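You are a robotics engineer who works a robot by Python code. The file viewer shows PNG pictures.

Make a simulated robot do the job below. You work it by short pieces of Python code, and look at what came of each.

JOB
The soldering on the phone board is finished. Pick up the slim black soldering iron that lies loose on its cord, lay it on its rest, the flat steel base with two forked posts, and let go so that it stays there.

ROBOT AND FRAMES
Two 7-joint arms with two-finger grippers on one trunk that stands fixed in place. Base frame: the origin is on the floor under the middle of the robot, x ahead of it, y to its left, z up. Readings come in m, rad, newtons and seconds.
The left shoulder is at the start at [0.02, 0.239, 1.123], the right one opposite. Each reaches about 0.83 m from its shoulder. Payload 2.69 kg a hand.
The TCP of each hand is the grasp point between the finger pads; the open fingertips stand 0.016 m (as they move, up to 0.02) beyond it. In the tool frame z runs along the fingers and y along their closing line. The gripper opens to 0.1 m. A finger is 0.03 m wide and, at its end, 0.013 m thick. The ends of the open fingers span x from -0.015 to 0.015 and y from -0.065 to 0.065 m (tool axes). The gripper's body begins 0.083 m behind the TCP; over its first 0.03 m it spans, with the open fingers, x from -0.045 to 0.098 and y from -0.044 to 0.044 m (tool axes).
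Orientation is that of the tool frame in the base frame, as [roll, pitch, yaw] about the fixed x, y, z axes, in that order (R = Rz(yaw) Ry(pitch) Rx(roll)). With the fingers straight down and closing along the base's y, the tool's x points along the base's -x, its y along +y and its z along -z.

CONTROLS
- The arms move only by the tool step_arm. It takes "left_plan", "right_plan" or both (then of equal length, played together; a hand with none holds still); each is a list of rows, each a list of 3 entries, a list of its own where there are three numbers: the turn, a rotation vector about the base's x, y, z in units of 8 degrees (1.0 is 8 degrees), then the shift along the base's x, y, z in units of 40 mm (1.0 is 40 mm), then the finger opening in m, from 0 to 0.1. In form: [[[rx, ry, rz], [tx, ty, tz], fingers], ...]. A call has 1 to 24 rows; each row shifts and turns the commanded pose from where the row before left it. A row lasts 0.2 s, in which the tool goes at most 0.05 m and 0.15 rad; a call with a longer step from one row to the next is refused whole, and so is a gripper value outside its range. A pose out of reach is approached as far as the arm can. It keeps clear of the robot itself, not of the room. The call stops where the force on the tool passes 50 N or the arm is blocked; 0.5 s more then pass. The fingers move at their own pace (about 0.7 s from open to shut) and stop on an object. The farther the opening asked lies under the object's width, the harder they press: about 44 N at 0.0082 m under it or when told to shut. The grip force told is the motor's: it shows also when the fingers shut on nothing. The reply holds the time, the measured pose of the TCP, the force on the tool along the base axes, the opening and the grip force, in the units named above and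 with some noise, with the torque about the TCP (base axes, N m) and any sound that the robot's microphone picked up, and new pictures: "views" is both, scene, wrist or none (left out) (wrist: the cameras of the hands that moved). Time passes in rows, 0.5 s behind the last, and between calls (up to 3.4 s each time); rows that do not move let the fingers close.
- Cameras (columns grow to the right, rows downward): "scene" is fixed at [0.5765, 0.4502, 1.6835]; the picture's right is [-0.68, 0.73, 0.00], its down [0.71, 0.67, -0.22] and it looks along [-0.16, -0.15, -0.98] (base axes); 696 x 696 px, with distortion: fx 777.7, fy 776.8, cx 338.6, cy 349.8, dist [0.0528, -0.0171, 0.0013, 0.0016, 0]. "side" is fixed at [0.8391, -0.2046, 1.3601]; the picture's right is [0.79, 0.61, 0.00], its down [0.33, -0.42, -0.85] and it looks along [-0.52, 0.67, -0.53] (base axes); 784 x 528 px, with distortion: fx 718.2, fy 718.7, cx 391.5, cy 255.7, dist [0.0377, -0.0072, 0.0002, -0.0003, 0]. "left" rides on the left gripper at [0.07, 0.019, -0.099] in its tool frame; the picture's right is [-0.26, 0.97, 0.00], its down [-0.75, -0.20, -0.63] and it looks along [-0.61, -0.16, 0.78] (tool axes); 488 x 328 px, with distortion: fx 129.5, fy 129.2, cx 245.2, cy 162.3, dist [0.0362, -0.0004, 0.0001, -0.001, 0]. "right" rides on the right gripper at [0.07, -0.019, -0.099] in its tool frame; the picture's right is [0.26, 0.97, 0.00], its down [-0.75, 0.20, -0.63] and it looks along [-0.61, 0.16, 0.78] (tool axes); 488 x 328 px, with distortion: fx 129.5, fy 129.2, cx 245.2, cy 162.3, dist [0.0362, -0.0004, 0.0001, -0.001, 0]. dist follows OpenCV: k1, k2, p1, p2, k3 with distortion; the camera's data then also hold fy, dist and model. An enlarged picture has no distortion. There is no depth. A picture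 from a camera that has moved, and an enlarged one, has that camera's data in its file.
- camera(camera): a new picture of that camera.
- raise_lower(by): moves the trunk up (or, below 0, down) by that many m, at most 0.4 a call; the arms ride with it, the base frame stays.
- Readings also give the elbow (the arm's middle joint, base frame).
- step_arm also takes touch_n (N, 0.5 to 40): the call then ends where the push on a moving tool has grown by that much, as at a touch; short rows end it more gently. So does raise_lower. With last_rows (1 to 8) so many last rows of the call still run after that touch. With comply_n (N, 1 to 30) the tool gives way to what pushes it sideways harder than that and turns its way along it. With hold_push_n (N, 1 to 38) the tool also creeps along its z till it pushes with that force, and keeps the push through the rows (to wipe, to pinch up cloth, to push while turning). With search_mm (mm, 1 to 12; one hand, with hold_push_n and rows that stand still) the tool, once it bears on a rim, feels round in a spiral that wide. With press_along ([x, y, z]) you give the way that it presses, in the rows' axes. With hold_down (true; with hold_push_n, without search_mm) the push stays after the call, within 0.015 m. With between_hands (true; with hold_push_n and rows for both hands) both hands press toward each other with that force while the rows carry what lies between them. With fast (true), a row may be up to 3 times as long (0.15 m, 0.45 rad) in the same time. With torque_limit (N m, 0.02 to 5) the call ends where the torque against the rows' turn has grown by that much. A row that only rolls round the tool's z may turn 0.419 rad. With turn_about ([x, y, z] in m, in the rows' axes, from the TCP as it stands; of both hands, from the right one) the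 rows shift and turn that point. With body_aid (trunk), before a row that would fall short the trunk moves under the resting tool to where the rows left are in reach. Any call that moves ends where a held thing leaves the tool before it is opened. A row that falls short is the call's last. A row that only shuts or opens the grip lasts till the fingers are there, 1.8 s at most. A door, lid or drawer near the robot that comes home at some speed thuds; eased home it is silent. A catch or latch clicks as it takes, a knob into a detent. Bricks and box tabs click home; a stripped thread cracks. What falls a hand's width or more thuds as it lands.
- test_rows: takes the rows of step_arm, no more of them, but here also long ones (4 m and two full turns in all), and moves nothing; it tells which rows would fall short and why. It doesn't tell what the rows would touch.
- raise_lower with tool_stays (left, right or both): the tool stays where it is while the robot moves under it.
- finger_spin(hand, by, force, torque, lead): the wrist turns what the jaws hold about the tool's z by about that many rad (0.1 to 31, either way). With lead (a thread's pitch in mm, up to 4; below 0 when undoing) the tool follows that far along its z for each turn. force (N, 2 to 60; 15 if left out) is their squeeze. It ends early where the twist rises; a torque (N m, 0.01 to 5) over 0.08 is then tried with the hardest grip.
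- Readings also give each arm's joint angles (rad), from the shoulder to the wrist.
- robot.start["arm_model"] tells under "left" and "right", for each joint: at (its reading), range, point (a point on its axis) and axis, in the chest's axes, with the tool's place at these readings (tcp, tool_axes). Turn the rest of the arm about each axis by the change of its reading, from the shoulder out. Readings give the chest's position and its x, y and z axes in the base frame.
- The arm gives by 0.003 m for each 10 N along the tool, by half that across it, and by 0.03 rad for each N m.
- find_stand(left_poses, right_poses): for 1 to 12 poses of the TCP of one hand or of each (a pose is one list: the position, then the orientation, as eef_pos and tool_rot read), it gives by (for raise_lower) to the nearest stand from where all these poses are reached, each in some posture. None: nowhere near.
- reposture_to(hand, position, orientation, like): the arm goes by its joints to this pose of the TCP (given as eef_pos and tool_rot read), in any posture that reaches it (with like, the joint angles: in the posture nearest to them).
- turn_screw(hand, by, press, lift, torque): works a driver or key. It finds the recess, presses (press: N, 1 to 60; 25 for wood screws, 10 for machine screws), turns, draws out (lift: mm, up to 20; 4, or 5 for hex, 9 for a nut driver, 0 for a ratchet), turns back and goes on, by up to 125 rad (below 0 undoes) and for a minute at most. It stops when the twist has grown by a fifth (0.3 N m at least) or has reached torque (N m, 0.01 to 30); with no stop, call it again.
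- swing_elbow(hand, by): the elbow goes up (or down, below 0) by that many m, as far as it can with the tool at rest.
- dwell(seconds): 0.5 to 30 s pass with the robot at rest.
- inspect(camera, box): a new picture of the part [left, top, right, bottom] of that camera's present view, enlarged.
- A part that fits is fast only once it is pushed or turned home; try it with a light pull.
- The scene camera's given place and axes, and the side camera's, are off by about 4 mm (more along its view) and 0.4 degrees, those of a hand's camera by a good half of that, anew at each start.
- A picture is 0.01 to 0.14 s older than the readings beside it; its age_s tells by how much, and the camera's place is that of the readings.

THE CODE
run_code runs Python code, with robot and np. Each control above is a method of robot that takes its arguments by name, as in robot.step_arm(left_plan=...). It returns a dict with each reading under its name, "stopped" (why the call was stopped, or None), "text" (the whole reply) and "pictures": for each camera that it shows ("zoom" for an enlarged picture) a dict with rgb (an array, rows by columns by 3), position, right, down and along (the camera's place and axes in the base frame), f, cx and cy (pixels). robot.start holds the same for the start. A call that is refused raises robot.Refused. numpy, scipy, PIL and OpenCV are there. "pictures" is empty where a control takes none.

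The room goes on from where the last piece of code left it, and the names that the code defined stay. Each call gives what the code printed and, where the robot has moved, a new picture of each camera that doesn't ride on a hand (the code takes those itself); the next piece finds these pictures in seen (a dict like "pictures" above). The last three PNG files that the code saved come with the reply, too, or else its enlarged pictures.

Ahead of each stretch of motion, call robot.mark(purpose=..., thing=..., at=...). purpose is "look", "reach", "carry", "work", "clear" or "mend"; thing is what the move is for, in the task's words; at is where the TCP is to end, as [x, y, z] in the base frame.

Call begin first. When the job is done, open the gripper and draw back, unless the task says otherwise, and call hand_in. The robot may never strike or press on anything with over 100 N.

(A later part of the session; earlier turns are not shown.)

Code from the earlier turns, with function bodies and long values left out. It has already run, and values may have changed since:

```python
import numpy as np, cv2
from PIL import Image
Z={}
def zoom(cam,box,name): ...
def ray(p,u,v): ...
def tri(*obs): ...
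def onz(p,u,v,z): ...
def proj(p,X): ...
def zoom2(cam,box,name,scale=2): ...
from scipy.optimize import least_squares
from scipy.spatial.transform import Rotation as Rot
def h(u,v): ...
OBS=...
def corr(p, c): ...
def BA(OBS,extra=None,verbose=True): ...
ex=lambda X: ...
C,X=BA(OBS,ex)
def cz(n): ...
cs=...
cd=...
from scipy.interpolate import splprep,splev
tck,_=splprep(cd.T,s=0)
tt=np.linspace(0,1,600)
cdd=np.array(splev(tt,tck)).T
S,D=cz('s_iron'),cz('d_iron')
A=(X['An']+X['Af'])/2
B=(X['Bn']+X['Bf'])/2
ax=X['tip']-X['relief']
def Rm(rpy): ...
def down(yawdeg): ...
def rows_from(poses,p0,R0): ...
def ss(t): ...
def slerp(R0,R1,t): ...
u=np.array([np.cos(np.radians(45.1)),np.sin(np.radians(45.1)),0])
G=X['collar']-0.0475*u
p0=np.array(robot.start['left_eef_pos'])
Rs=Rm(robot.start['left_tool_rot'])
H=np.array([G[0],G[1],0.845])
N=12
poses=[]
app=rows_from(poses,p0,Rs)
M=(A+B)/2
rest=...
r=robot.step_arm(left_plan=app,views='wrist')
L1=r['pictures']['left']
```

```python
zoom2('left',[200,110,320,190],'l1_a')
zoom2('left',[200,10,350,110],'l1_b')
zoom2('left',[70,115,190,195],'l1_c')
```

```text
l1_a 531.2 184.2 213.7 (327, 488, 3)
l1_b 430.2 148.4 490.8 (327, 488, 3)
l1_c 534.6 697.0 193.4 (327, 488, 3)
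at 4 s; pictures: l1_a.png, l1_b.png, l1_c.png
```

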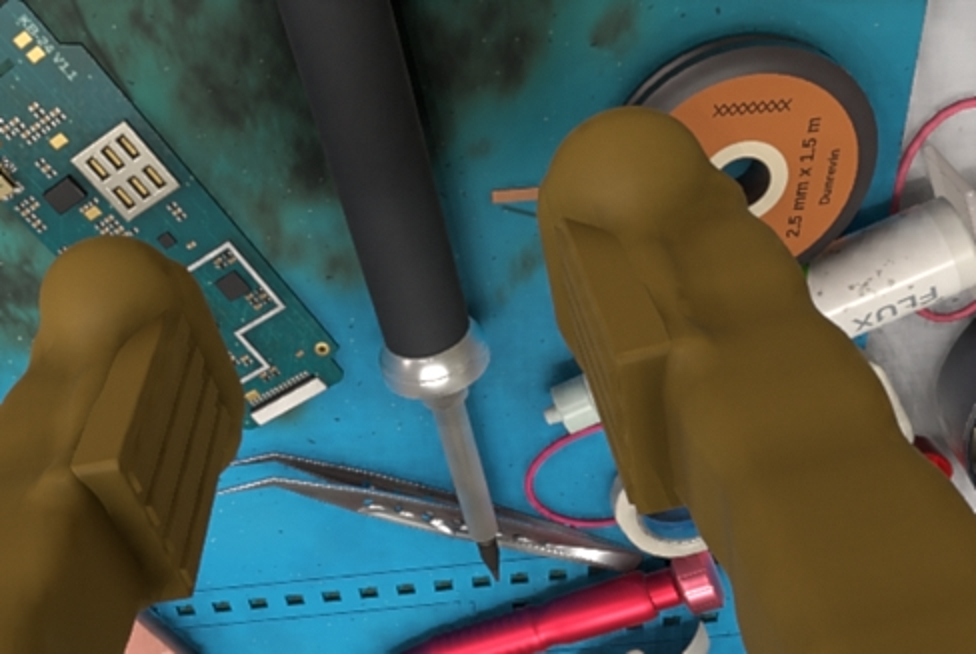

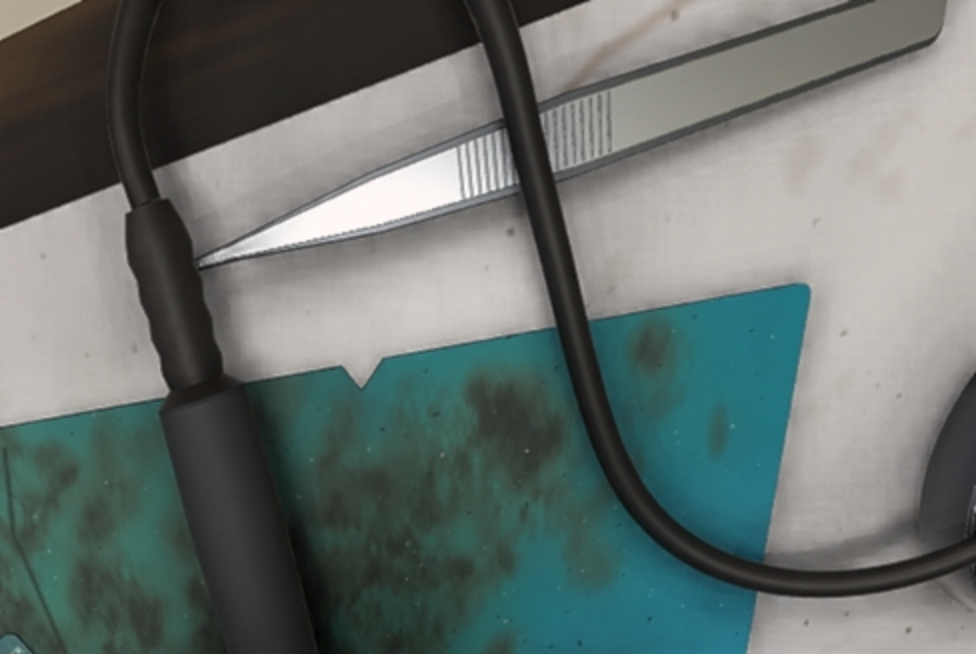

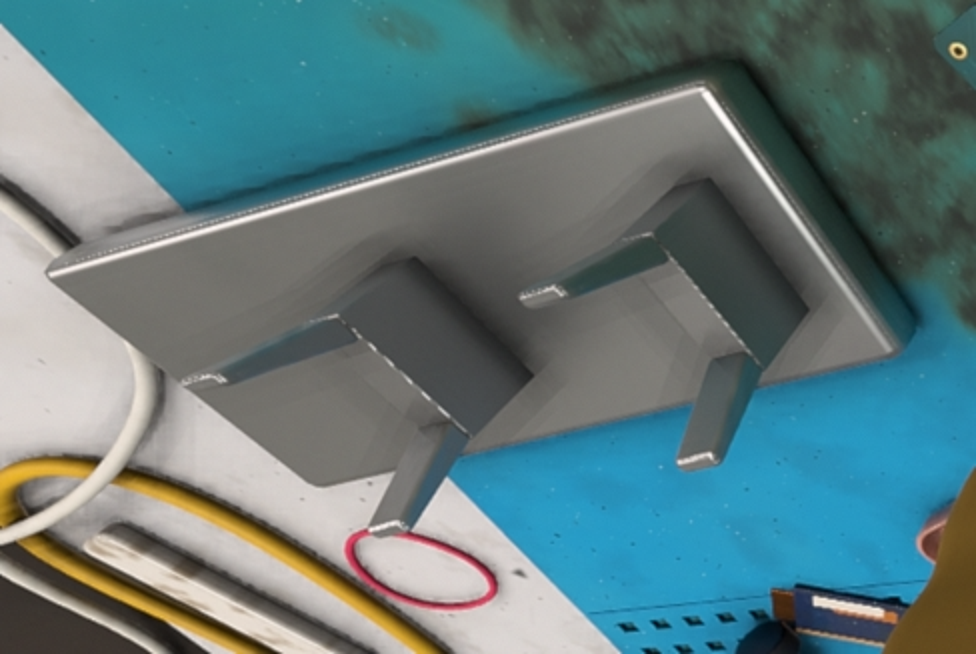

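```python
OBS['tip'].append(('l1_a',*h(497,581)))
OBS['wicktail'].append(('l1_a',*h(492,197)))
OBS['matc'].append(('l1_b',*h(808,286)))
OBS['notch'].append(('l1_b',*h(361,389)))
OBS['relief'].append(('l1_b',*h(147,205)))
OBS['An'].append(('l1_c',*h(204,382)))
OBS['Af'].append(('l1_c',*h(389,528)))
OBS['Bn'].append(('l1_c',*h(542,295)))
OBS['Bf'].append(('l1_c',*h(699,461)))
OBS['tw']=[('s_iron',98,517),('r0_b',*h(662,341)),('l1_a',*h(219,492))]
OBS['pcbhole']=[('s_iron',173,449),('l1_a',*h(322,349)),('r0_b',*h(765,231))]
OBS['pcbhole2']=[('s_iron',43,276),('l1_c',*h(958,49)),('r0_b',*h(567,138)),('d_iron',365,441)]
C,X=BA(OBS,ex)
A=(X['An']+X['Af'])/2;B=(X['Bn']+X['Bf'])/2
print('A',A,'B',B,np.linalg.norm(A-B),np.degrees(np.arctan2(*(A-B)[1::-1])))
ax=X['tip']-X['relief'];print(np.degrees(np.arctan2(ax[1],ax[0])),ax)
print('floorA',tri((cz('s_rest'),300,350),(cz('d_rest'),403,260)),'floorB',tri((cz('s_rest'),552,343),(cz('d_rest'),340,129)))
print('floorB back',tri((cz('s_rest'),579,302),(cz('l1_c'),*h(668,254))), 'floorA back',tri((cz('s_rest'),327,310),(cz('l1_c'),*h(358,336))))
```

```text
s [-0.0006 -0.005   0.0018  0.0066 -0.0059 -0.0034]
d [ 0.0004  0.0006  0.0011 -0.0009 -0.0004  0.0032]
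l [-0.0006  0.001  -0.0032 -0.0012  0.0014 -0.001 ]
r [ 0.0003 -0.002   0.0005  0.0013 -0.0019 -0.0021]
tip [0.572  0.6107 0.7738] [0.0015 0.0014 0.0029] [[0.0, 0.0], [0.2, -0.9], [0.5, 0.9], [-1.1, -0.4], [0.0, -1.4]]
wick [0.4659 0.5891 0.7743] [0.0013 0.0012 0.0028] [[0.0, -0.5], [0.2, 0.2], [0.3, -0.2], [-0.2, 0.6]]
wicktail [0.4942 0.5572 0.7637] [0.0014 0.0012 0.0029] [[0.4, 0.4], [-0.0, 0.6], [-0.1, -0.6]]
matc [0.3838 0.5645 0.7624] [0.0012 0.0011 0.0028] [[0.7, 0.1], [0.2, 0.6], [0.3, -1.0], [-0.6, 0.1]]
notch [0.4328 0.5084 0.7624] [0.0013 0.001  0.0027] [[-0.5, -0.1], [0.0, -0.1], [-1.1, -0.5], [1.0, 0.5]]
tw [0.5802 0.5414 0.7736] [0.0015 0.0013 0.0028] [[1.2, 0.4], [-0.2, 0.2], [-1.2, -0.3]]
An [0.6106 0.3817 0.8161] [0.0015 0.0012 0.0025] [[0.4, 0.7], [0.1, 0.7], [0.4, -0.4], [-0.5, -0.4]]
Af [0.6355 0.4065 0.8161] [0.0016 0.0012 0.0025] [[0.4, -1.7], [1.6, 0.3], [0.9, -0.0], [-0.2, 1.2]]
Bn [0.5652 0.427  0.8164] [0.0014 0.0011 0.0025] [[0.3, 0.0], [0.1, 1.0], [0.1, 0.1], [0.1, -0.2]]
Bf [0.5901 0.4519 0.816 ] [0.0015 0.0012 0.0025] [[-0.1, -1.0], [0.3, 0.3], [0.3, 0.4], [0.5, 0.7]]
matc2 [0.5901 0.3053 0.7622] [0.0016 0.0014 0.0027] [[-1.4, 0.7], [-1.1, -2.7]]
dot [0.4911 0.6041 0.777 ] [0.0014 0.0013 0.0028] [[-0.4, -0.5], [0.2, 0.6], [0.7, -0.3], [0.2, 0.7]]
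hend [0.4459 0.4842 0.7746] [0.0014 0.0012 0.0028] [[-0.1, 0.4], [-0.4, -0.1]]
relief [0.4294 0.4673 0.7756] [0.0013 0.001  0.0026] [[0.1, -0.3], [-0.2, 0.5], [0.9, -0.1], [-0.2, 0.5]]
collar [0.5211 0.5598 0.7738] [0.0016 0.0015 0.0029] [[-0.6, 2.8], [-2.5, -0.2]]
twend [0.3536 0.5554 0.7626] [0.0014 0.0012 0.0029] [[0.1, -0.1], [0.1, -0.5], [-0.5, -0.2]]
pcbhole [0.5402 0.546  0.765 ] [0.0014 0.0012 0.0028] [[-0.2, -0.1], [0.4, -0.1], [-0.1, 0.4]]
pcbhole2 [0.526  0.4611 0.765 ] [0.0014 0.0011 0.0027] [[-0.5, -0.1], [0.3, -0.3], [-0.8, -0.7], [0.5, -1.1]]
A [0.6231 0.3941 0.8161] B [0.5777 0.4394 0.8162] 0.06412506315905113 -44.95165591857722
45.149642439837805 [ 0.1426  0.1434 -0.0018]
floorA (array([0.6261, 0.3914, 0.7939]), [0.0, 0.0]) floorB (array([0.5805, 0.4369, 0.794 ]), [0.0001, 0.0001])
floorB back (array([0.5683, 0.4345, 0.7954]), [0.0004, 0.0004]) floorA back (array([0.6141, 0.3892, 0.7953]), [0.0003, 0.0003])
at 4 s; pictures: none, as the robot has not moved
```

```python
p=zoom2('side',[470,235,601,323],'d_f',scale=1)
P=np.array(r['left_eef_pos']);Rt=Rm(r['left_tool_rot']).as_matrix()
def overlay(name,pts,scale=2,out=None):
    q=cz(name);im=cv2.resize(Z[name]['rgb'],None,fx=scale,fy=scale,interpolation=cv2.INTER_CUBIC).copy()
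    for w in pts:
        a=(proj(q,w)+0.5)*scale-0.5
        cv2.circle(im,(int(round(a[0])),int(round(a[1]))),3,(255,0,0),-1)
    Image.fromarray(im).save((out or name)+'.png')
pts=[P+Rt@np.array([x,s*0.0213,z]) for s in(-1,1) for x in(-0.015,0,0.015) for z in(0,0.02)]
overlay('d_f',pts)
overlay('l1_a',pts,out='l1_ao')
```

```text
d_f 4307.7 -469.6 123.7 (527, 784, 3)
at 4 s; pictures: d_f.png, l1_ao.png
```

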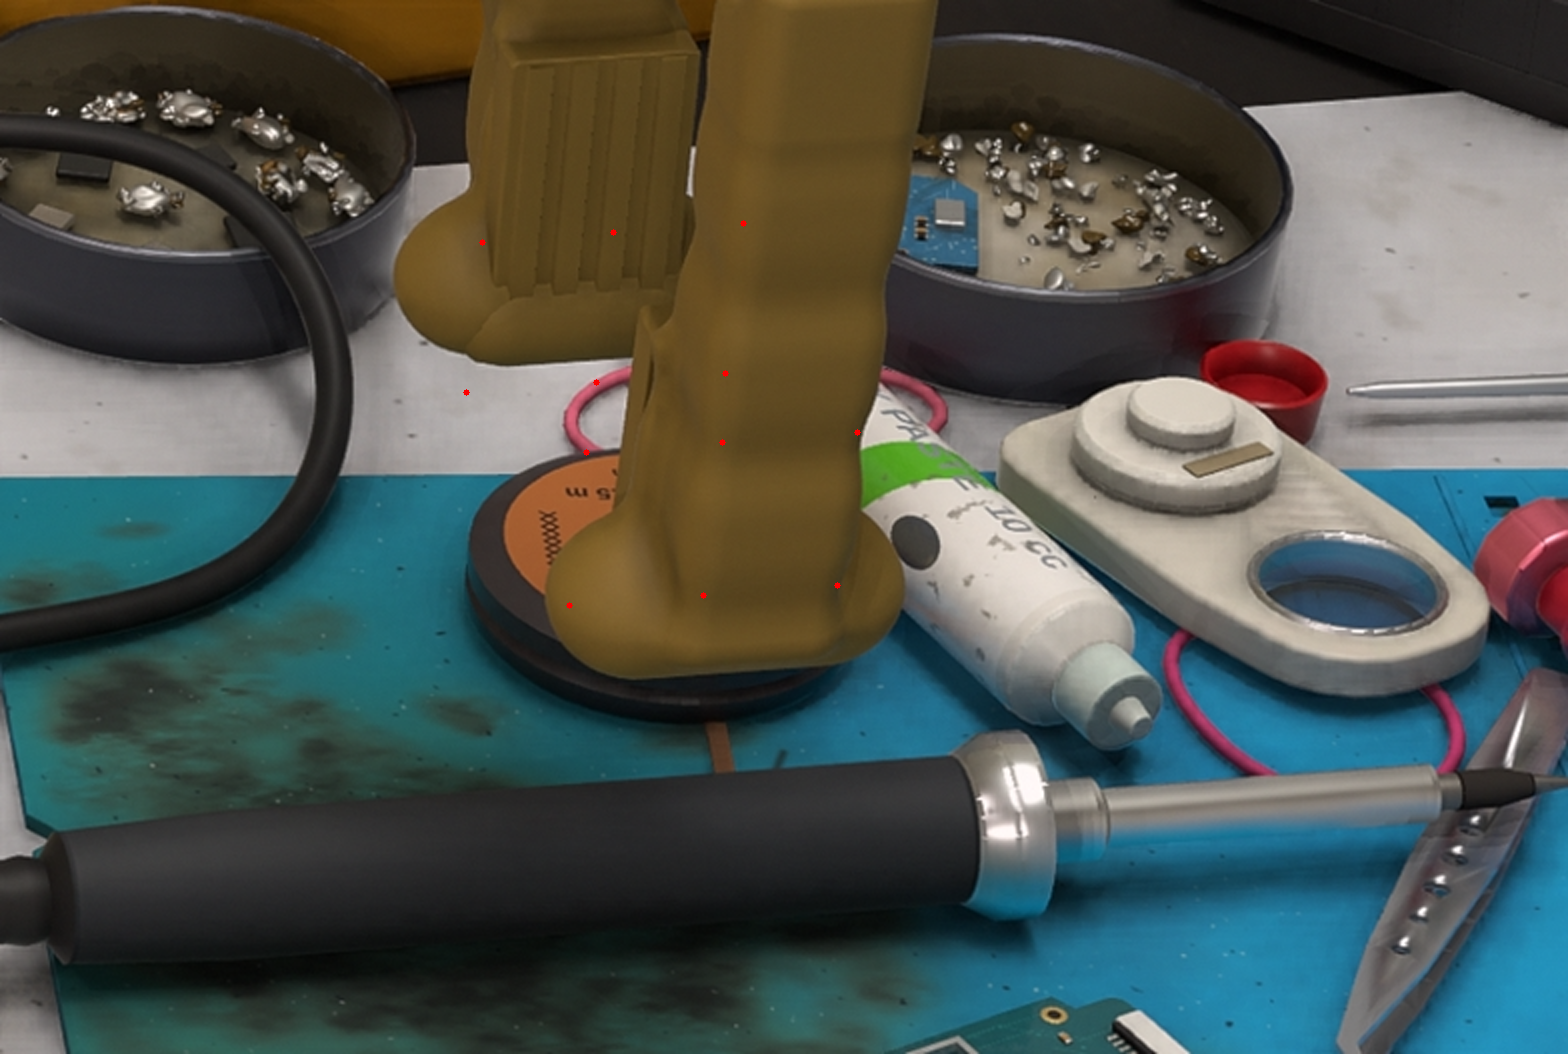

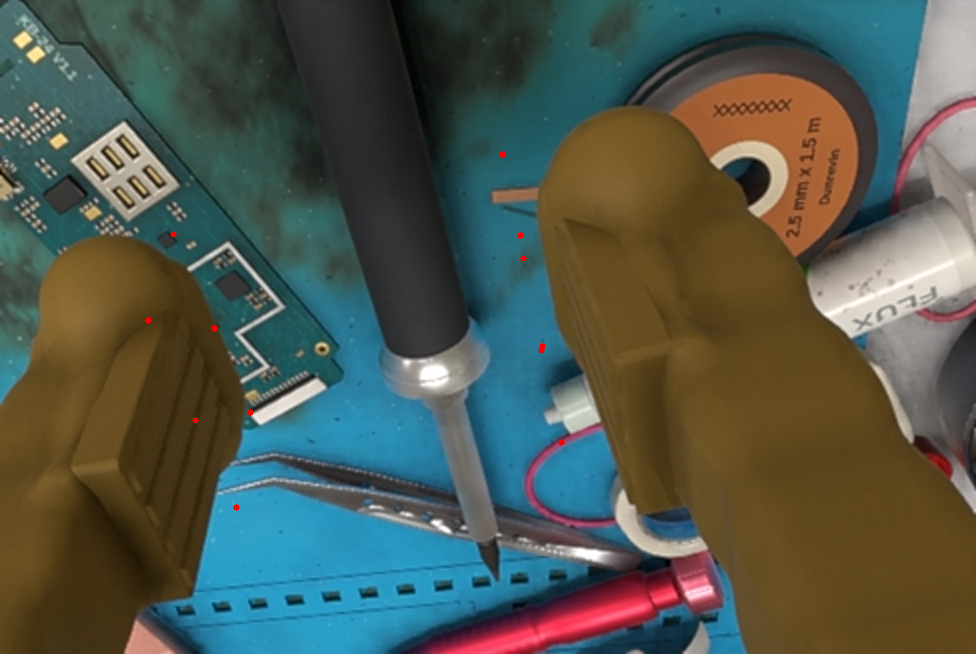

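```python
OBS2=dict(OBS)
OBS2['pTp+']=[('d_f',*h(513,68)),('l1_a',*h(617,360))]
OBS2['pTm+']=[('d_f',*h(697,55)),('l1_a',*h(641,513))]
for k in ['pTp+','pTm+']:
    w=tri(*[(cz(n),a,b) for n,a,b in OBS2[k]]);print(k,Rt.T@(w[0]-P),w[1])
w=tri((cz('d_f'),*h(497,285)),(cz('l1_a'),*h(560,224)));print('bottom',Rt.T@(w[0]-P),w[1])
def ex2(X):
    a=Rt.T@(X['pTp+']-P);b=Rt.T@(X['pTm+']-P)
    return ex(X)+[(a[0]+b[0])/.001,(a[1]-b[1])/.0005,(a[2]-b[2])/.0005]
# near pad mirrored
for k,uv in [('pTp+',(118,470)),('pTm+',(190,595))]:
    a=Rt.T@(tri(*[(cz(n),a,b) for n,a,b in OBS2[k]])[0]-P);a[1]*=-1
    print((proj(cz('l1_a'),P+Rt@a)+.5)*2-.5,uv)
```

```text
pTp+ [ 0.0109  0.0276 -0.0189] [0.0006, 0.0006]
pTm+ [-0.0099  0.0278 -0.0189] [0.0004, 0.0004]
bottom [0.0107 0.0261 0.0088] [0.0005, 0.0005]
[ 76.4701 467.1589] (118, 470)
[152.4395 599.2175] (190, 595)
at 4 s; pictures: none, as the robot has not moved
```

```python
def BA2(OBS,extra):
    names=list(OBS);cams='sdlr'
    X0=np.array([tri(*[(Z[n],u,v) for n,u,v in OBS[k]])[0] for k in names])
    sig={'s':[.003,.003,.006]+[.005]*3,'d':[.003,.003,.006]+[.005]*3,'l':[.0018,.0018,.003]+[.003]*3,'r':[.0018,.0018,.003]+[.003]*3}
    def f(x):
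        C={c:x[6*i:6*i+6] for i,c in enumerate(cams)};XX=x[24:].reshape(-1,3);r=[];cache={}
        for k,Pp in zip(names,XX):
            for n,u,v in OBS[k]:
                if n not in cache: cache[n]=corr(Z[n],C[n[0]])
                r+=list((proj(cache[n],Pp)-[u,v])/1.5)
        for c in cams: r+=list(C[c]/sig[c])
        D=dict(zip(names,XX));r+=list(extra(D))
        for k,uv in [('pTp+',(118,470)),('pTm+',(190,595))]:
            a=Rt.T@(D[k]-P);a[1]*=-1
            r+=list((proj(cache['l1_a'],P+Rt@a)-h(*uv))/2)
        return np.array(r)
    s=least_squares(f,np.r_[np.zeros(24),X0.ravel()],x_scale=0.003,loss='soft_l1')
    print('cost',s.cost,s.fun[-4:])
    return {c:s.x[6*i:6*i+6] for i,c in enumerate(cams)},dict(zip(names,s.x[24:].reshape(-1,3)))
C,X=BA2(OBS2,ex2)
print(C)
for k in X: print(k,X[k])
print(Rt.T@(X['pTp+']-P),Rt.T@(X['pTm+']-P))
A=(X['An']+X['Af'])/2;B=(X['Bn']+X['Bf'])/2
print('A',A,'B',B,np.linalg.norm(A-B),np.degrees(np.arctan2(*(A-B)[1::-1])))
ax=X['tip']-X['relief'];print(np.degrees(np.arctan2(ax[1],ax[0])),ax)
ax/=np.linalg.norm(ax)
sc=(X['collar']-X['relief'])@ax; sh=(X['hend']-X['relief'])@ax
G=X['relief']+ax*(sc-0.0475);print('G',G,sc,sh)
```

```text
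cost 19.873882646381897 [-0.2628 -1.3931 -0.1216  0.2187]
{'s': array([-0.0008, -0.0048,  0.0016,  0.0065, -0.0076, -0.0016]), 'd': array([ 0.0006,  0.0006, -0.001 , -0.0012,  0.0002,  0.0067]), 'l': array([-0.0029,  0.0009, -0.0027, -0.0048,  0.0029,  0.0003]), 'r': array([-0.0003, -0.0014,  0.001 ,  0.0015, -0.0032, -0.0008])}
tip [0.5739 0.6095 0.7738]
wick [0.4677 0.588  0.7742]
wicktail [0.4959 0.556  0.7636]
matc [0.3856 0.5633 0.7625]
notch [0.4344 0.5072 0.7623]
tw [0.5819 0.5401 0.7736]
An [0.612  0.3805 0.816 ]
Af [0.637  0.4052 0.816 ]
Bn [0.5667 0.4257 0.8163]
Bf [0.5917 0.4506 0.816 ]
matc2 [0.5914 0.3039 0.7622]
dot [0.4929 0.603  0.7768]
hend [0.4475 0.4831 0.775 ]
relief [0.431  0.4661 0.7759]
collar [0.5229 0.5587 0.7738]
twend [0.3554 0.5543 0.7629]
pcbhole [0.5419 0.5448 0.765 ]
pcbhole2 [0.5275 0.4599 0.765 ]
pTp+ [0.466  0.5391 0.8643]
pTm+ [0.4807 0.5539 0.8642]
[ 0.0104  0.0255 -0.0188] [-0.0104  0.0256 -0.0188]
A [0.6245 0.3928 0.816 ] B [0.5792 0.4382 0.8161] 0.06410017717613693 -45.006967236785556
45.09311005299174 [ 0.1428  0.1433 -0.0022]
G [0.4896 0.5249 0.775 ] 0.13041303044233746 0.02366084089443127
at 4 s; pictures: none, as the robot has not moved
```

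```python
rr=robot.camera(camera='left')
p0=np.array(rr.get('left_eef_pos',r['left_eef_pos']));R0_=Rm(rr.get('left_tool_rot',r['left_tool_rot']));print(p0)
T=np.array([G[0],G[1],0.785])
poses=[];N=6
for i in range(1,N+1):
    t=i/N;q=p0+(T-p0)*ss(t/0.6);q[2]=p0[2]+(T[2]-p0[2])*ss(t)
    poses.append((q,slerp(R0_,down(45.1),ss(t/0.6)),0.042))
poses.append((T,down(45.1),0.009))
robot.mark(purpose='reach',thing='soldering iron',at=list(map(float,T)))
r=robot.step_arm(left_plan=rows_from(poses,p0,R0_),views='wrist')
print(r['text'])
Z['l2']=r['pictures']['left']
zoom2('left',[150,40,350,210],'l2_a')
zoom2('side',[440,255,620,355],'d_g')
```

```text
[0.4914 0.5284 0.8455]
time: 6.4
left_eef_pos: [0.4878, 0.525, 0.7853]
left_tool_rot: [-3.138, -0.005, -2.358]
left_force: [-1.0, -0.7, 0.0]
left_ft_torque: [-0.05, 0.02, -0.01]
left_opening: 0.0168
left_finger_force: 28.4
left_joint angles: [1.95, 0.501, -0.251, 1.169, 0.112, -0.724, 0.148]
left_elbow: [0.29, 0.3994, 1.1993]
right_eef_pos: [0.4299, 0.0324, 1.0192]
right_tool_rot: [-3.139, -0.002, -3.14]
right_force: [-1.2, -0.3, -0.6]
right_ft_torque: [0.04, 0.0, 0.01]
right_opening: 0.1002
right_finger_force: 0.0
right_joint angles: [2.021, 0.127, 1.351, 1.545, 2.009, 1.436, -1.803]
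right_elbow: [0.3122, -0.2545, 1.258]
left joints allow a turn about the tool's z of: [3.665, -3.316]
trunk travel left (down, up): [-0.35, 0.34]
chest position: [0.0195, 0.0002, 1.1233]
chest axes: [[0.9998, 0.0002, -0.0174], [-0.0002, 1.0, -0.0001], [0.0174, 0.0001, 0.9998]]
l2_a 254.5 234.6 233.9 (327, 488, 3)
d_g 3142.2 -212.2 48.2 (527, 784, 3)
at 6 s; pictures: scene, side, l2_a.png, d_g.png
```

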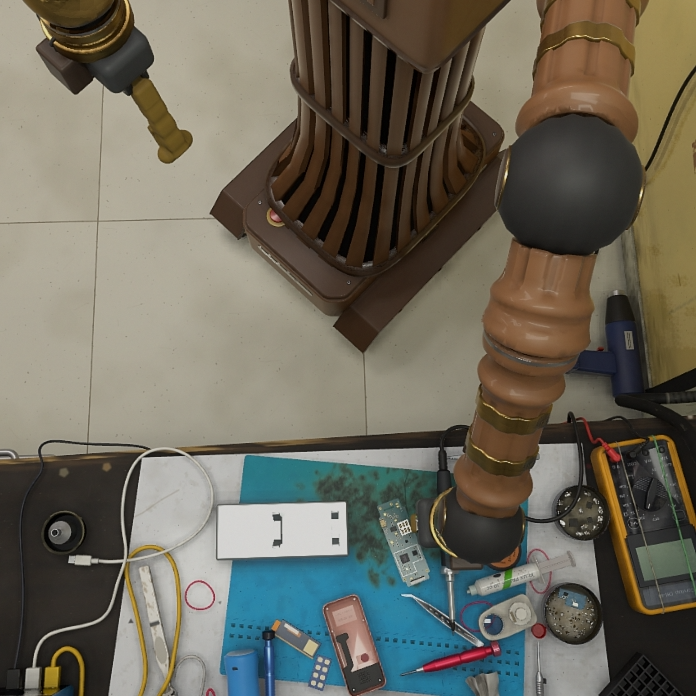

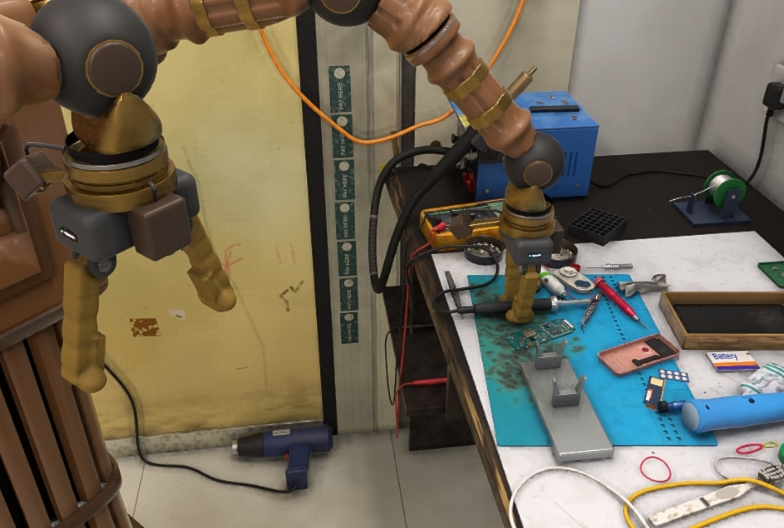

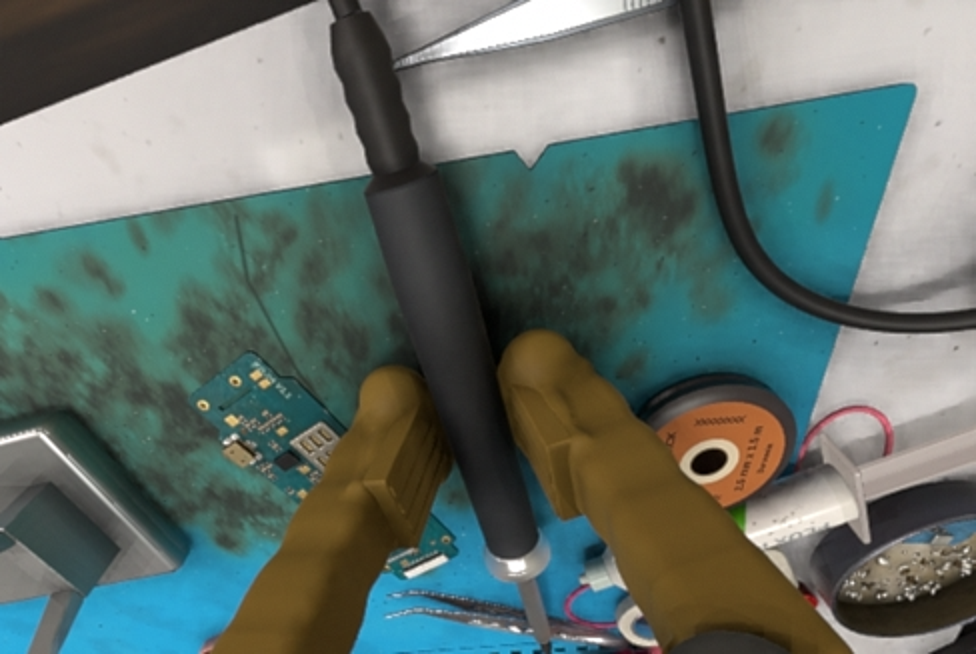

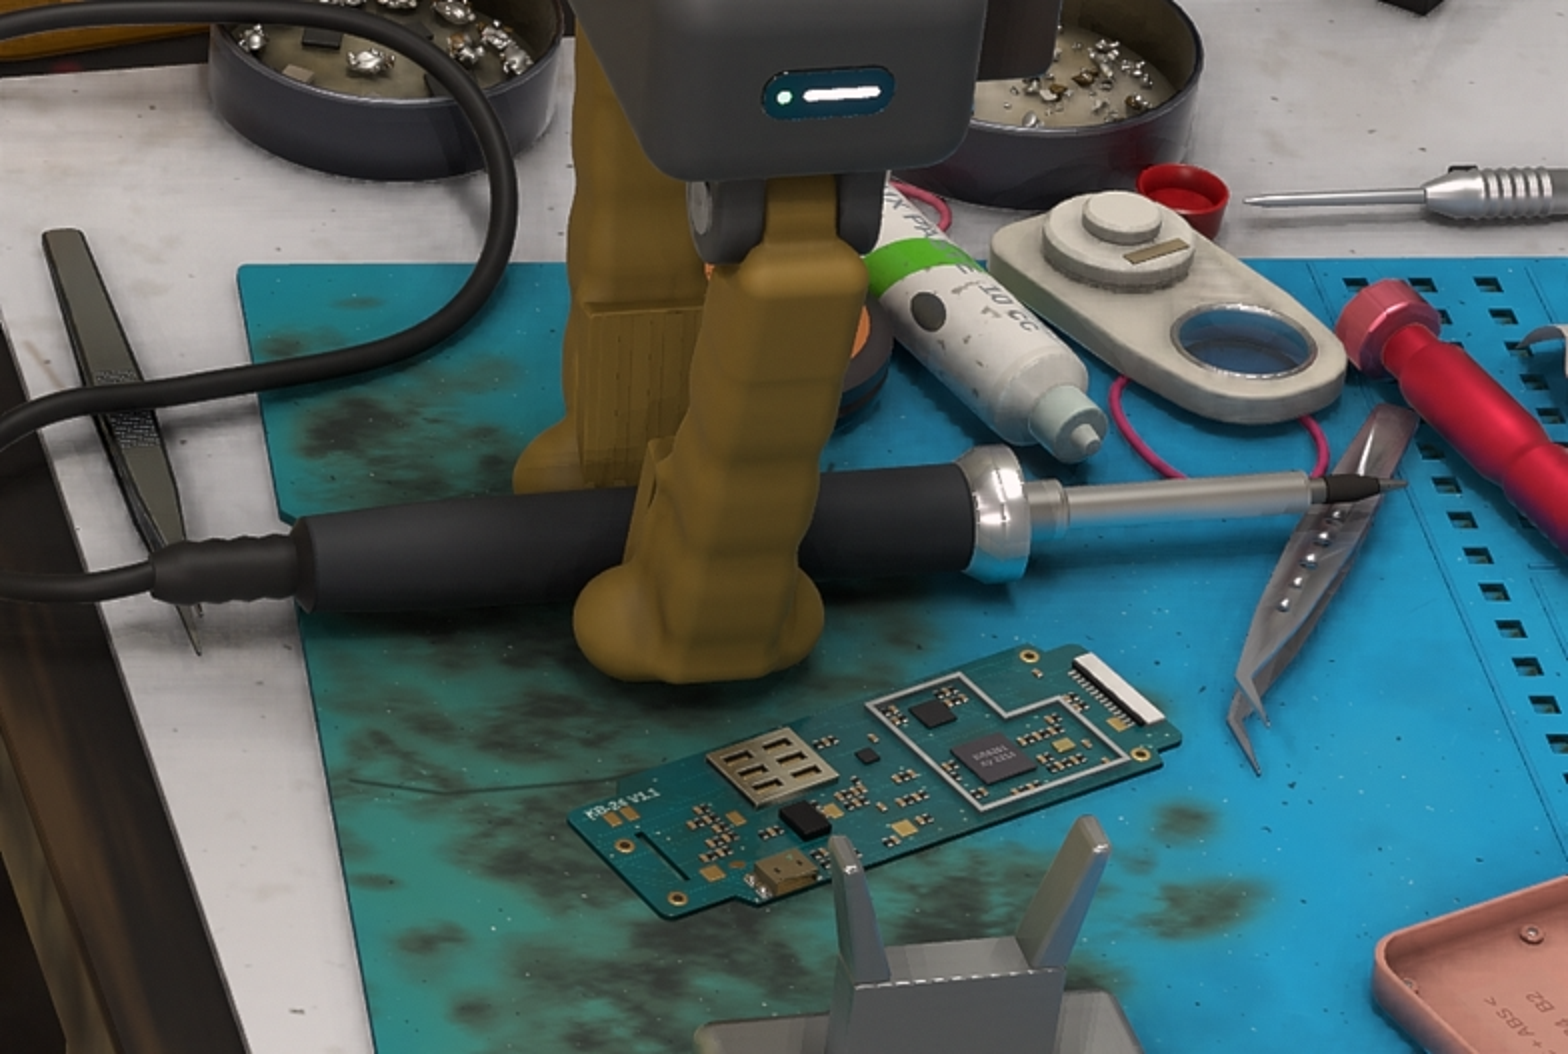

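```python
p0=np.array(r['left_eef_pos']);R0_=Rm(r['left_tool_rot'])
Pg,Rg=p0.copy(),R0_
print('collar in tool',Rg.inv().apply(X['collar']-Pg),'tip',Rg.inv().apply(X['tip']-Pg),'hend',Rg.inv().apply(X['hend']-Pg))
M=(A+B)/2;v=(A-B)/np.linalg.norm(A-B)
T=M-0.001*v;T[2]=0.846
poses=[];N=22
def trap(t,a=0.25):
    t=float(np.clip(t,0,1));vm=1/(1-a)
    return vm*t*t/(2*a) if t<a else (1-vm*(1-t)**2/(2*a) if t>1-a else vm*(t-a/2))
for i in range(1,N+1):
    s=trap((i-3)/18)
    q=p0+(T-p0)*s
    q[2]=p0[2]+(0.862-p0[2])*ss(i/7)+(T[2]-0.862)*ss((i-16)/6)
    poses.append((q,slerp(R0_,down(-45.0),s),0.009))
rows=rows_from(poses,p0,R0_)
print(max(np.linalg.norm(x[0]) for x in rows)*np.radians(8))
robot.mark(purpose='carry',thing='soldering iron',at=[float(T[0]),float(T[1]),0.814])
r=robot.step_arm(left_plan=rows,views='wrist')
print(r['text'])
Z['l3']=r['pictures']['left']
zoom2('left',[130,20,370,220],'l3_a')
zoom2('side',[420,230,680,460],'d_h')
```

```text
collar in tool [-0.0487 -0.0009  0.0113] tip [-0.1206 -0.0009  0.0109] hend [ 0.0581 -0.0012  0.0106]
0.1162229105498642
time: 11.4
left_eef_pos: [0.6028, 0.4148, 0.8456]
left_tool_rot: [-3.138, 0.002, 2.36]
left_force: [-0.5, 0.3, -0.1]
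left_ft_torque: [0.0, -0.03, -0.01]
left_opening: 0.0168
left_finger_force: 28.3
left_joint angles: [1.861, 0.367, 0.101, 0.796, -0.223, -1.044, -0.997]
left_elbow: [0.3194, 0.3533, 1.1789]
right_eef_pos: [0.4299, 0.0323, 1.0192]
right_tool_rot: [-3.139, -0.002, -3.14]
right_force: [0.1, -0.5, 0.6]
right_ft_torque: [0.01, 0.0, -0.03]
right_opening: 0.1002
right_finger_force: 0.1
right_joint angles: [2.021, 0.127, 1.351, 1.545, 2.009, 1.436, -1.803]
right_elbow: [0.3122, -0.2545, 1.258]
left joints allow a turn about the tool's z of: [2.094, -4.189]
trunk travel left (down, up): [-0.35, 0.34]
chest position: [0.0196, 0.0002, 1.1233]
chest axes: [[0.9998, 0.0001, -0.0175], [-0.0001, 1.0, -0.0001], [0.0175, 0.0001, 0.9998]]
l3_a 218.0 236.0 230.7 (327, 488, 3)
d_h 1651.4 29.3 58.9 (527, 784, 3)
at 11 s; pictures: scene, side, l3_a.png, d_h.png
```

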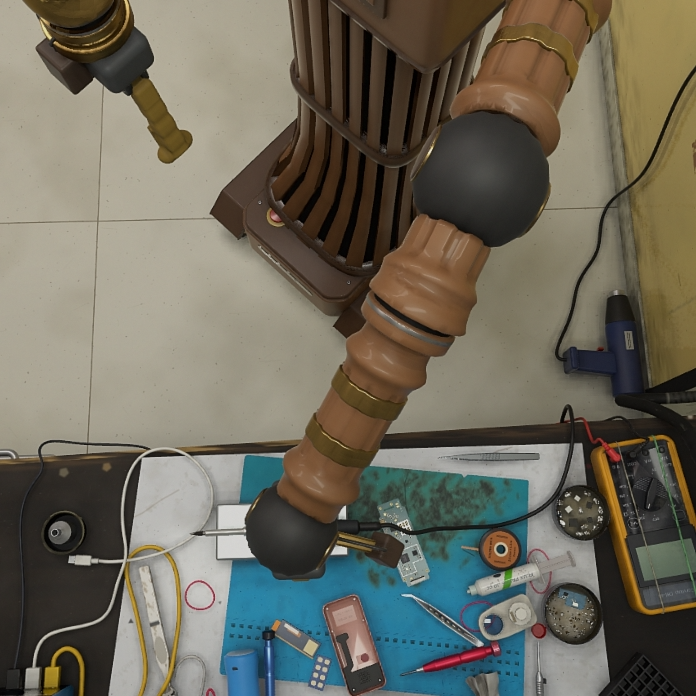

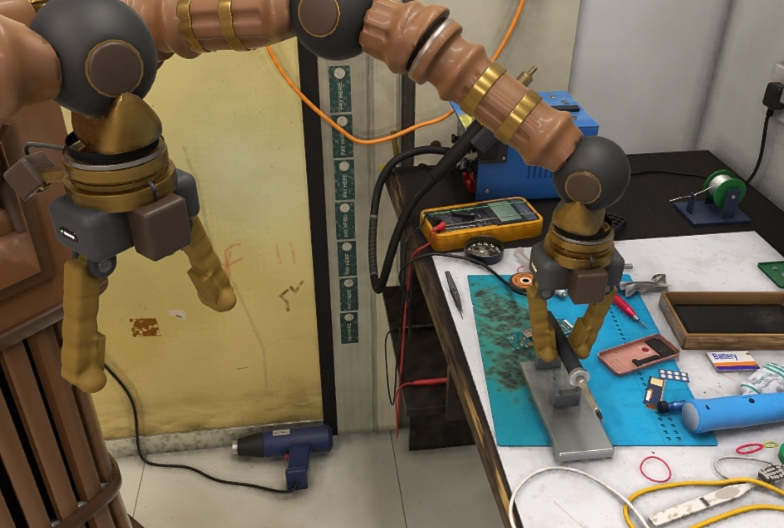

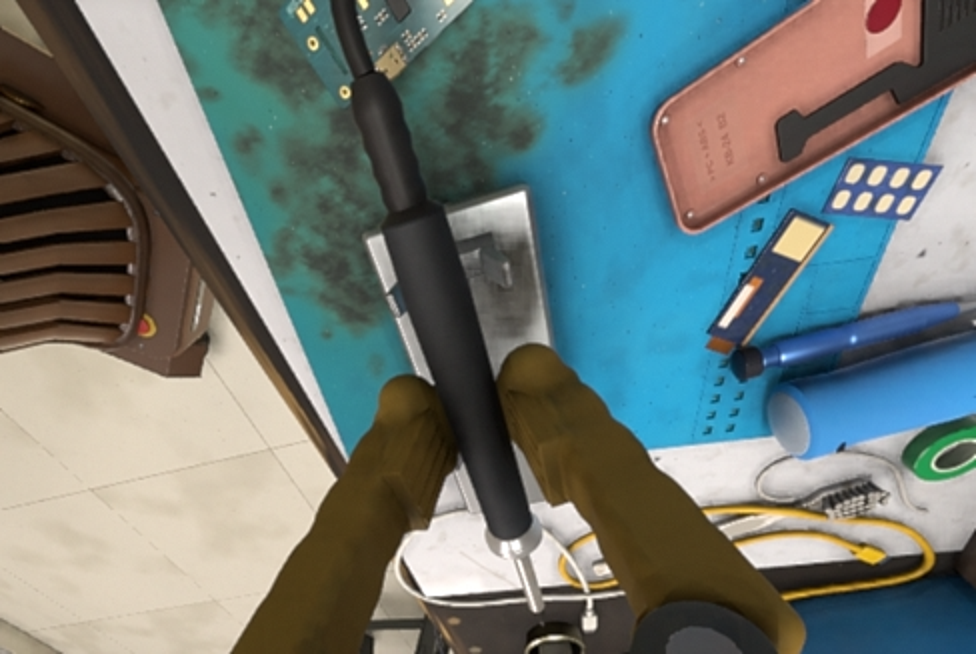

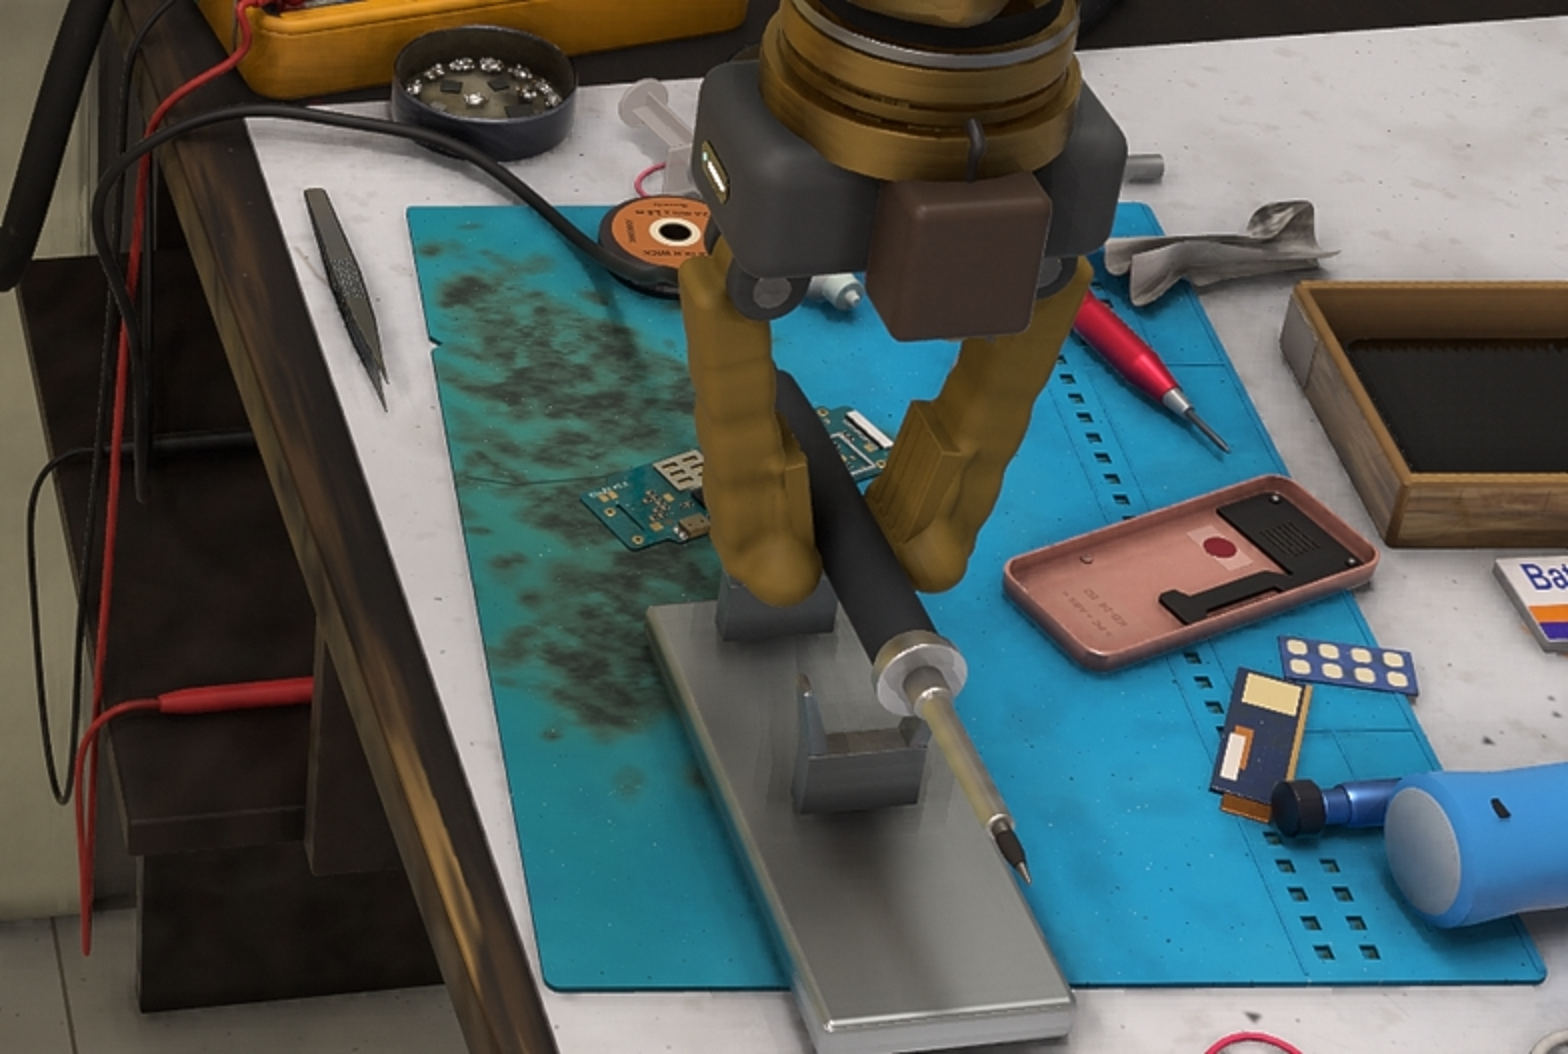

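```python
zoom2('scene',[180,480,296,596],'s_t',scale=1)
zoom2('scene',[310,470,426,586],'s_r',scale=1)
zoom2('side',[525,340,656,428],'d_t',scale=1)
P3=np.array(r['left_eef_pos']);R3=Rm(r['left_tool_rot'])
for k in ['tip','collar','hend','relief']:
    w=P3+R3.apply(Rg.inv().apply(X[k]-Pg))
    print(k,w,[np.round(proj(cz(n),w),1) for n in ['s_t','s_r','d_t']],(proj(cz('l3_a'),w)+.5)*2-.5,(proj(cz('l2_a'),X[k])+.5)*2-.5)
for k in ['Bn','Bf']: print(k,(proj(cz('l3_a'),X[k])+.5)*2-.5)
```

```text
s_t 4680.8 951.6 -780.1 (696, 696, 3)
s_r 4677.6 172.1 -719.9 (696, 696, 3)
d_t 4311.7 -797.4 -503.2 (527, 784, 3)
tip [0.6878 0.3291 0.8349] [array([ 58.8, 314.8]), array([-720.1,  374.2]), array([458.4, 496.6])] [540.6868 622.3805] [548.3012 657.2961]
collar [0.6367 0.3798 0.8344] [array([466.1, 301.3]), array([-313. ,  360.8]), array([308.3, 209.4])] [509.8225 521.0678] [511.7695 539.5007]
hend [0.5607 0.4548 0.8349] [array([1069.7,  279.2]), array([290.1, 338.7]), array([ 123. , -147.5])] [410.9701 205.1369] [394.7856 172.3065]
relief [0.5437 0.4712 0.8356] [array([1203.6,  272.6]), array([423.9, 332.1]), array([  86. , -219.5])] [365.5485  67.057 ] [341.0514  11.9024]
Bn [393.9019 302.3796]
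Bf [510.7244 270.8227]
at 11 s; pictures: s_t.png, s_r.png, d_t.png
```

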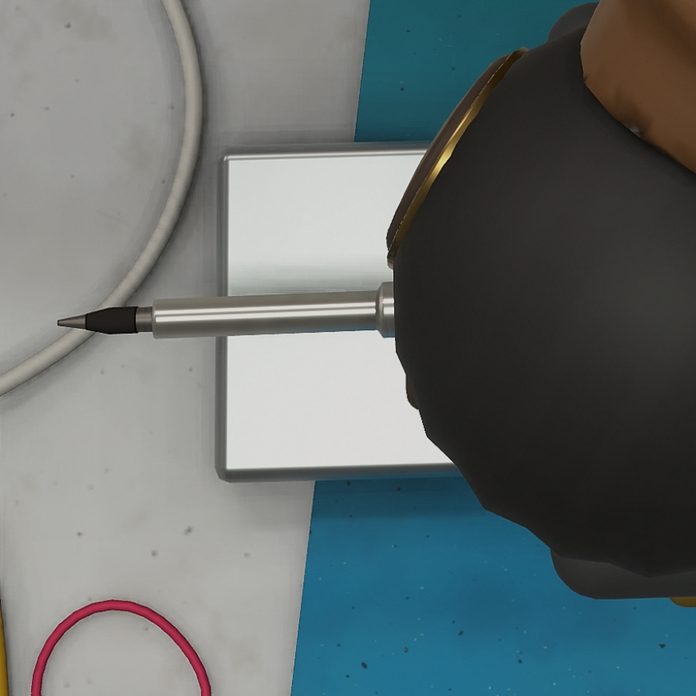

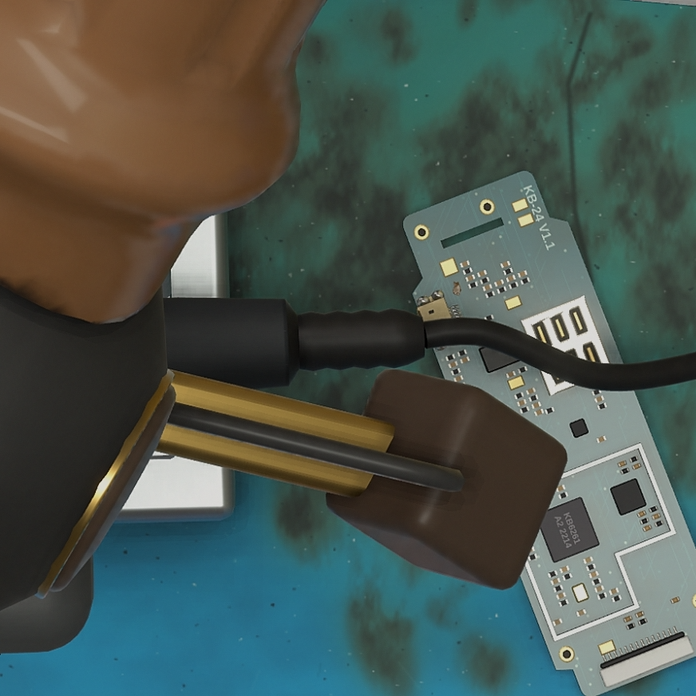

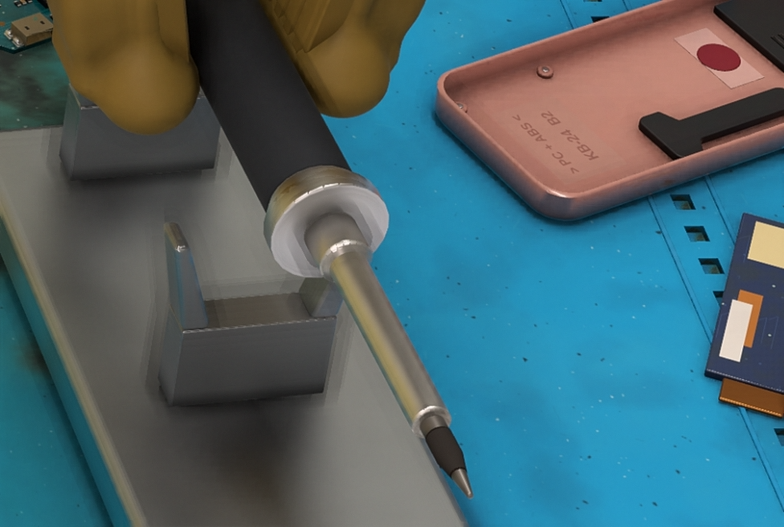

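```python
tp=tri((cz('s_t'),57,322),(cz('d_t'),470,497));rl=tri((cz('s_r'),424,334),(cz('l3_a'),*h(367,74)))
print(tp,rl)
n=np.array([0.7071,0.7071,0])
for nm,w in [('tip',tp[0]),('relief',rl[0]),('tcp',P3)]: print(nm,'along',(w-M)@v,'across',(w-M)@n,'z',w[2])
print('floor',tri((cz('s_rest'),300,350),(cz('d_rest'),403,260)),tri((cz('s_rest'),552,343),(cz('d_rest'),340,129)))
```

```text
(array([0.6891, 0.3299, 0.8351]), [0.0003, 0.0003]) (array([0.5442, 0.4709, 0.8371]), [0.0005, 0.0005])
tip along 0.12219343181395202 across 0.0012204109149482089 z 0.8350715181086252
relief along -0.07997130964552106 across -0.0015245027147478872 z 0.837070288222039
tcp along 0.0011175488747344007 across 0.00018870840464230759 z 0.8456
floor (array([0.6276, 0.39  , 0.7939]), [0.0, 0.0]) (array([0.582 , 0.4356, 0.794 ]), [0.0001, 0.0001])
at 11 s; pictures: none, as the robot has not moved
```

```python
p0=P3.copy();R0_=R3
T=M+0.0*v+0.0003*n;
Rtar=Rot.from_rotvec([0,0,np.radians(-0.6)])*Rot.from_rotvec(n*(-0.005))*R3
zs=[0.842,0.837,0.832,0.827,0.8225,0.819,0.817,0.8157,0.8145,0.8135,0.8125,0.8115,0.8105,0.8095,0.8085]
poses=[]
for i,z in enumerate(zs):
    s=ss((i+1)/4);q=p0+(T-p0)*s;q[2]=z
    poses.append((q,slerp(R0_,Rtar,s),0.009))
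print(Rtar.apply(R3.inv().apply(tp[0]-rl[0])))
robot.mark(purpose='carry',thing='soldering iron',at=[float(T[0]),float(T[1]),0.8135])
r=robot.step_arm(left_plan=rows_from(poses,p0,R0_),touch_n=2.5,views='wrist')
print(r['text'])
zoom2('left',[130,20,370,220],'l4_a')
zoom2('side',[505,320,656,440],'d_4')
```

```text
[ 0.1434 -0.1425 -0.001 ]
time: 14.4
left_eef_pos: [0.6025, 0.4158, 0.813]
left_tool_rot: [-3.139, 0.006, 2.351]
left_force: [-0.3, -0.7, 1.2]
left_ft_torque: [0.02, 0.05, 0.02]
left_opening: 0.0168
left_finger_force: 28.9
left_joint angles: [1.78, 0.37, 0.119, 0.749, -0.211, -1.014, -1.019]
left_elbow: [0.3232, 0.351, 1.158]
right_eef_pos: [0.4284, 0.031, 1.0184]
right_tool_rot: [-3.139, -0.002, -3.14]
right_force: [-0.7, -0.1, 1.0]
right_ft_torque: [0.02, -0.03, -0.01]
right_opening: 0.1002
right_finger_force: 0.1
right_joint angles: [2.021, 0.131, 1.351, 1.55, 2.007, 1.435, -1.801]
right_elbow: [0.3146, -0.2545, 1.2596]
left joints allow a turn about the tool's z of: [2.094, -4.189]
trunk travel left (down, up): [-0.35, 0.34]
chest position: [0.0195, 0.0001, 1.1233]
chest axes: [[0.9998, 0.0, -0.0173], [0.0, 1.0, 0.0001], [0.0173, -0.0001, 0.9998]]
stopped in row 13 (left hand): the force on the tool changed by as much as was asked; the commanded pose now lies on the row's line, as far along as the tool got
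l4_a 218.0 236.0 230.7 (327, 488, 3)
d_4 3164.3 -437.2 -281.6 (527, 784, 3)
at 14 s; pictures: scene, side, l4_a.png, d_4.png
```

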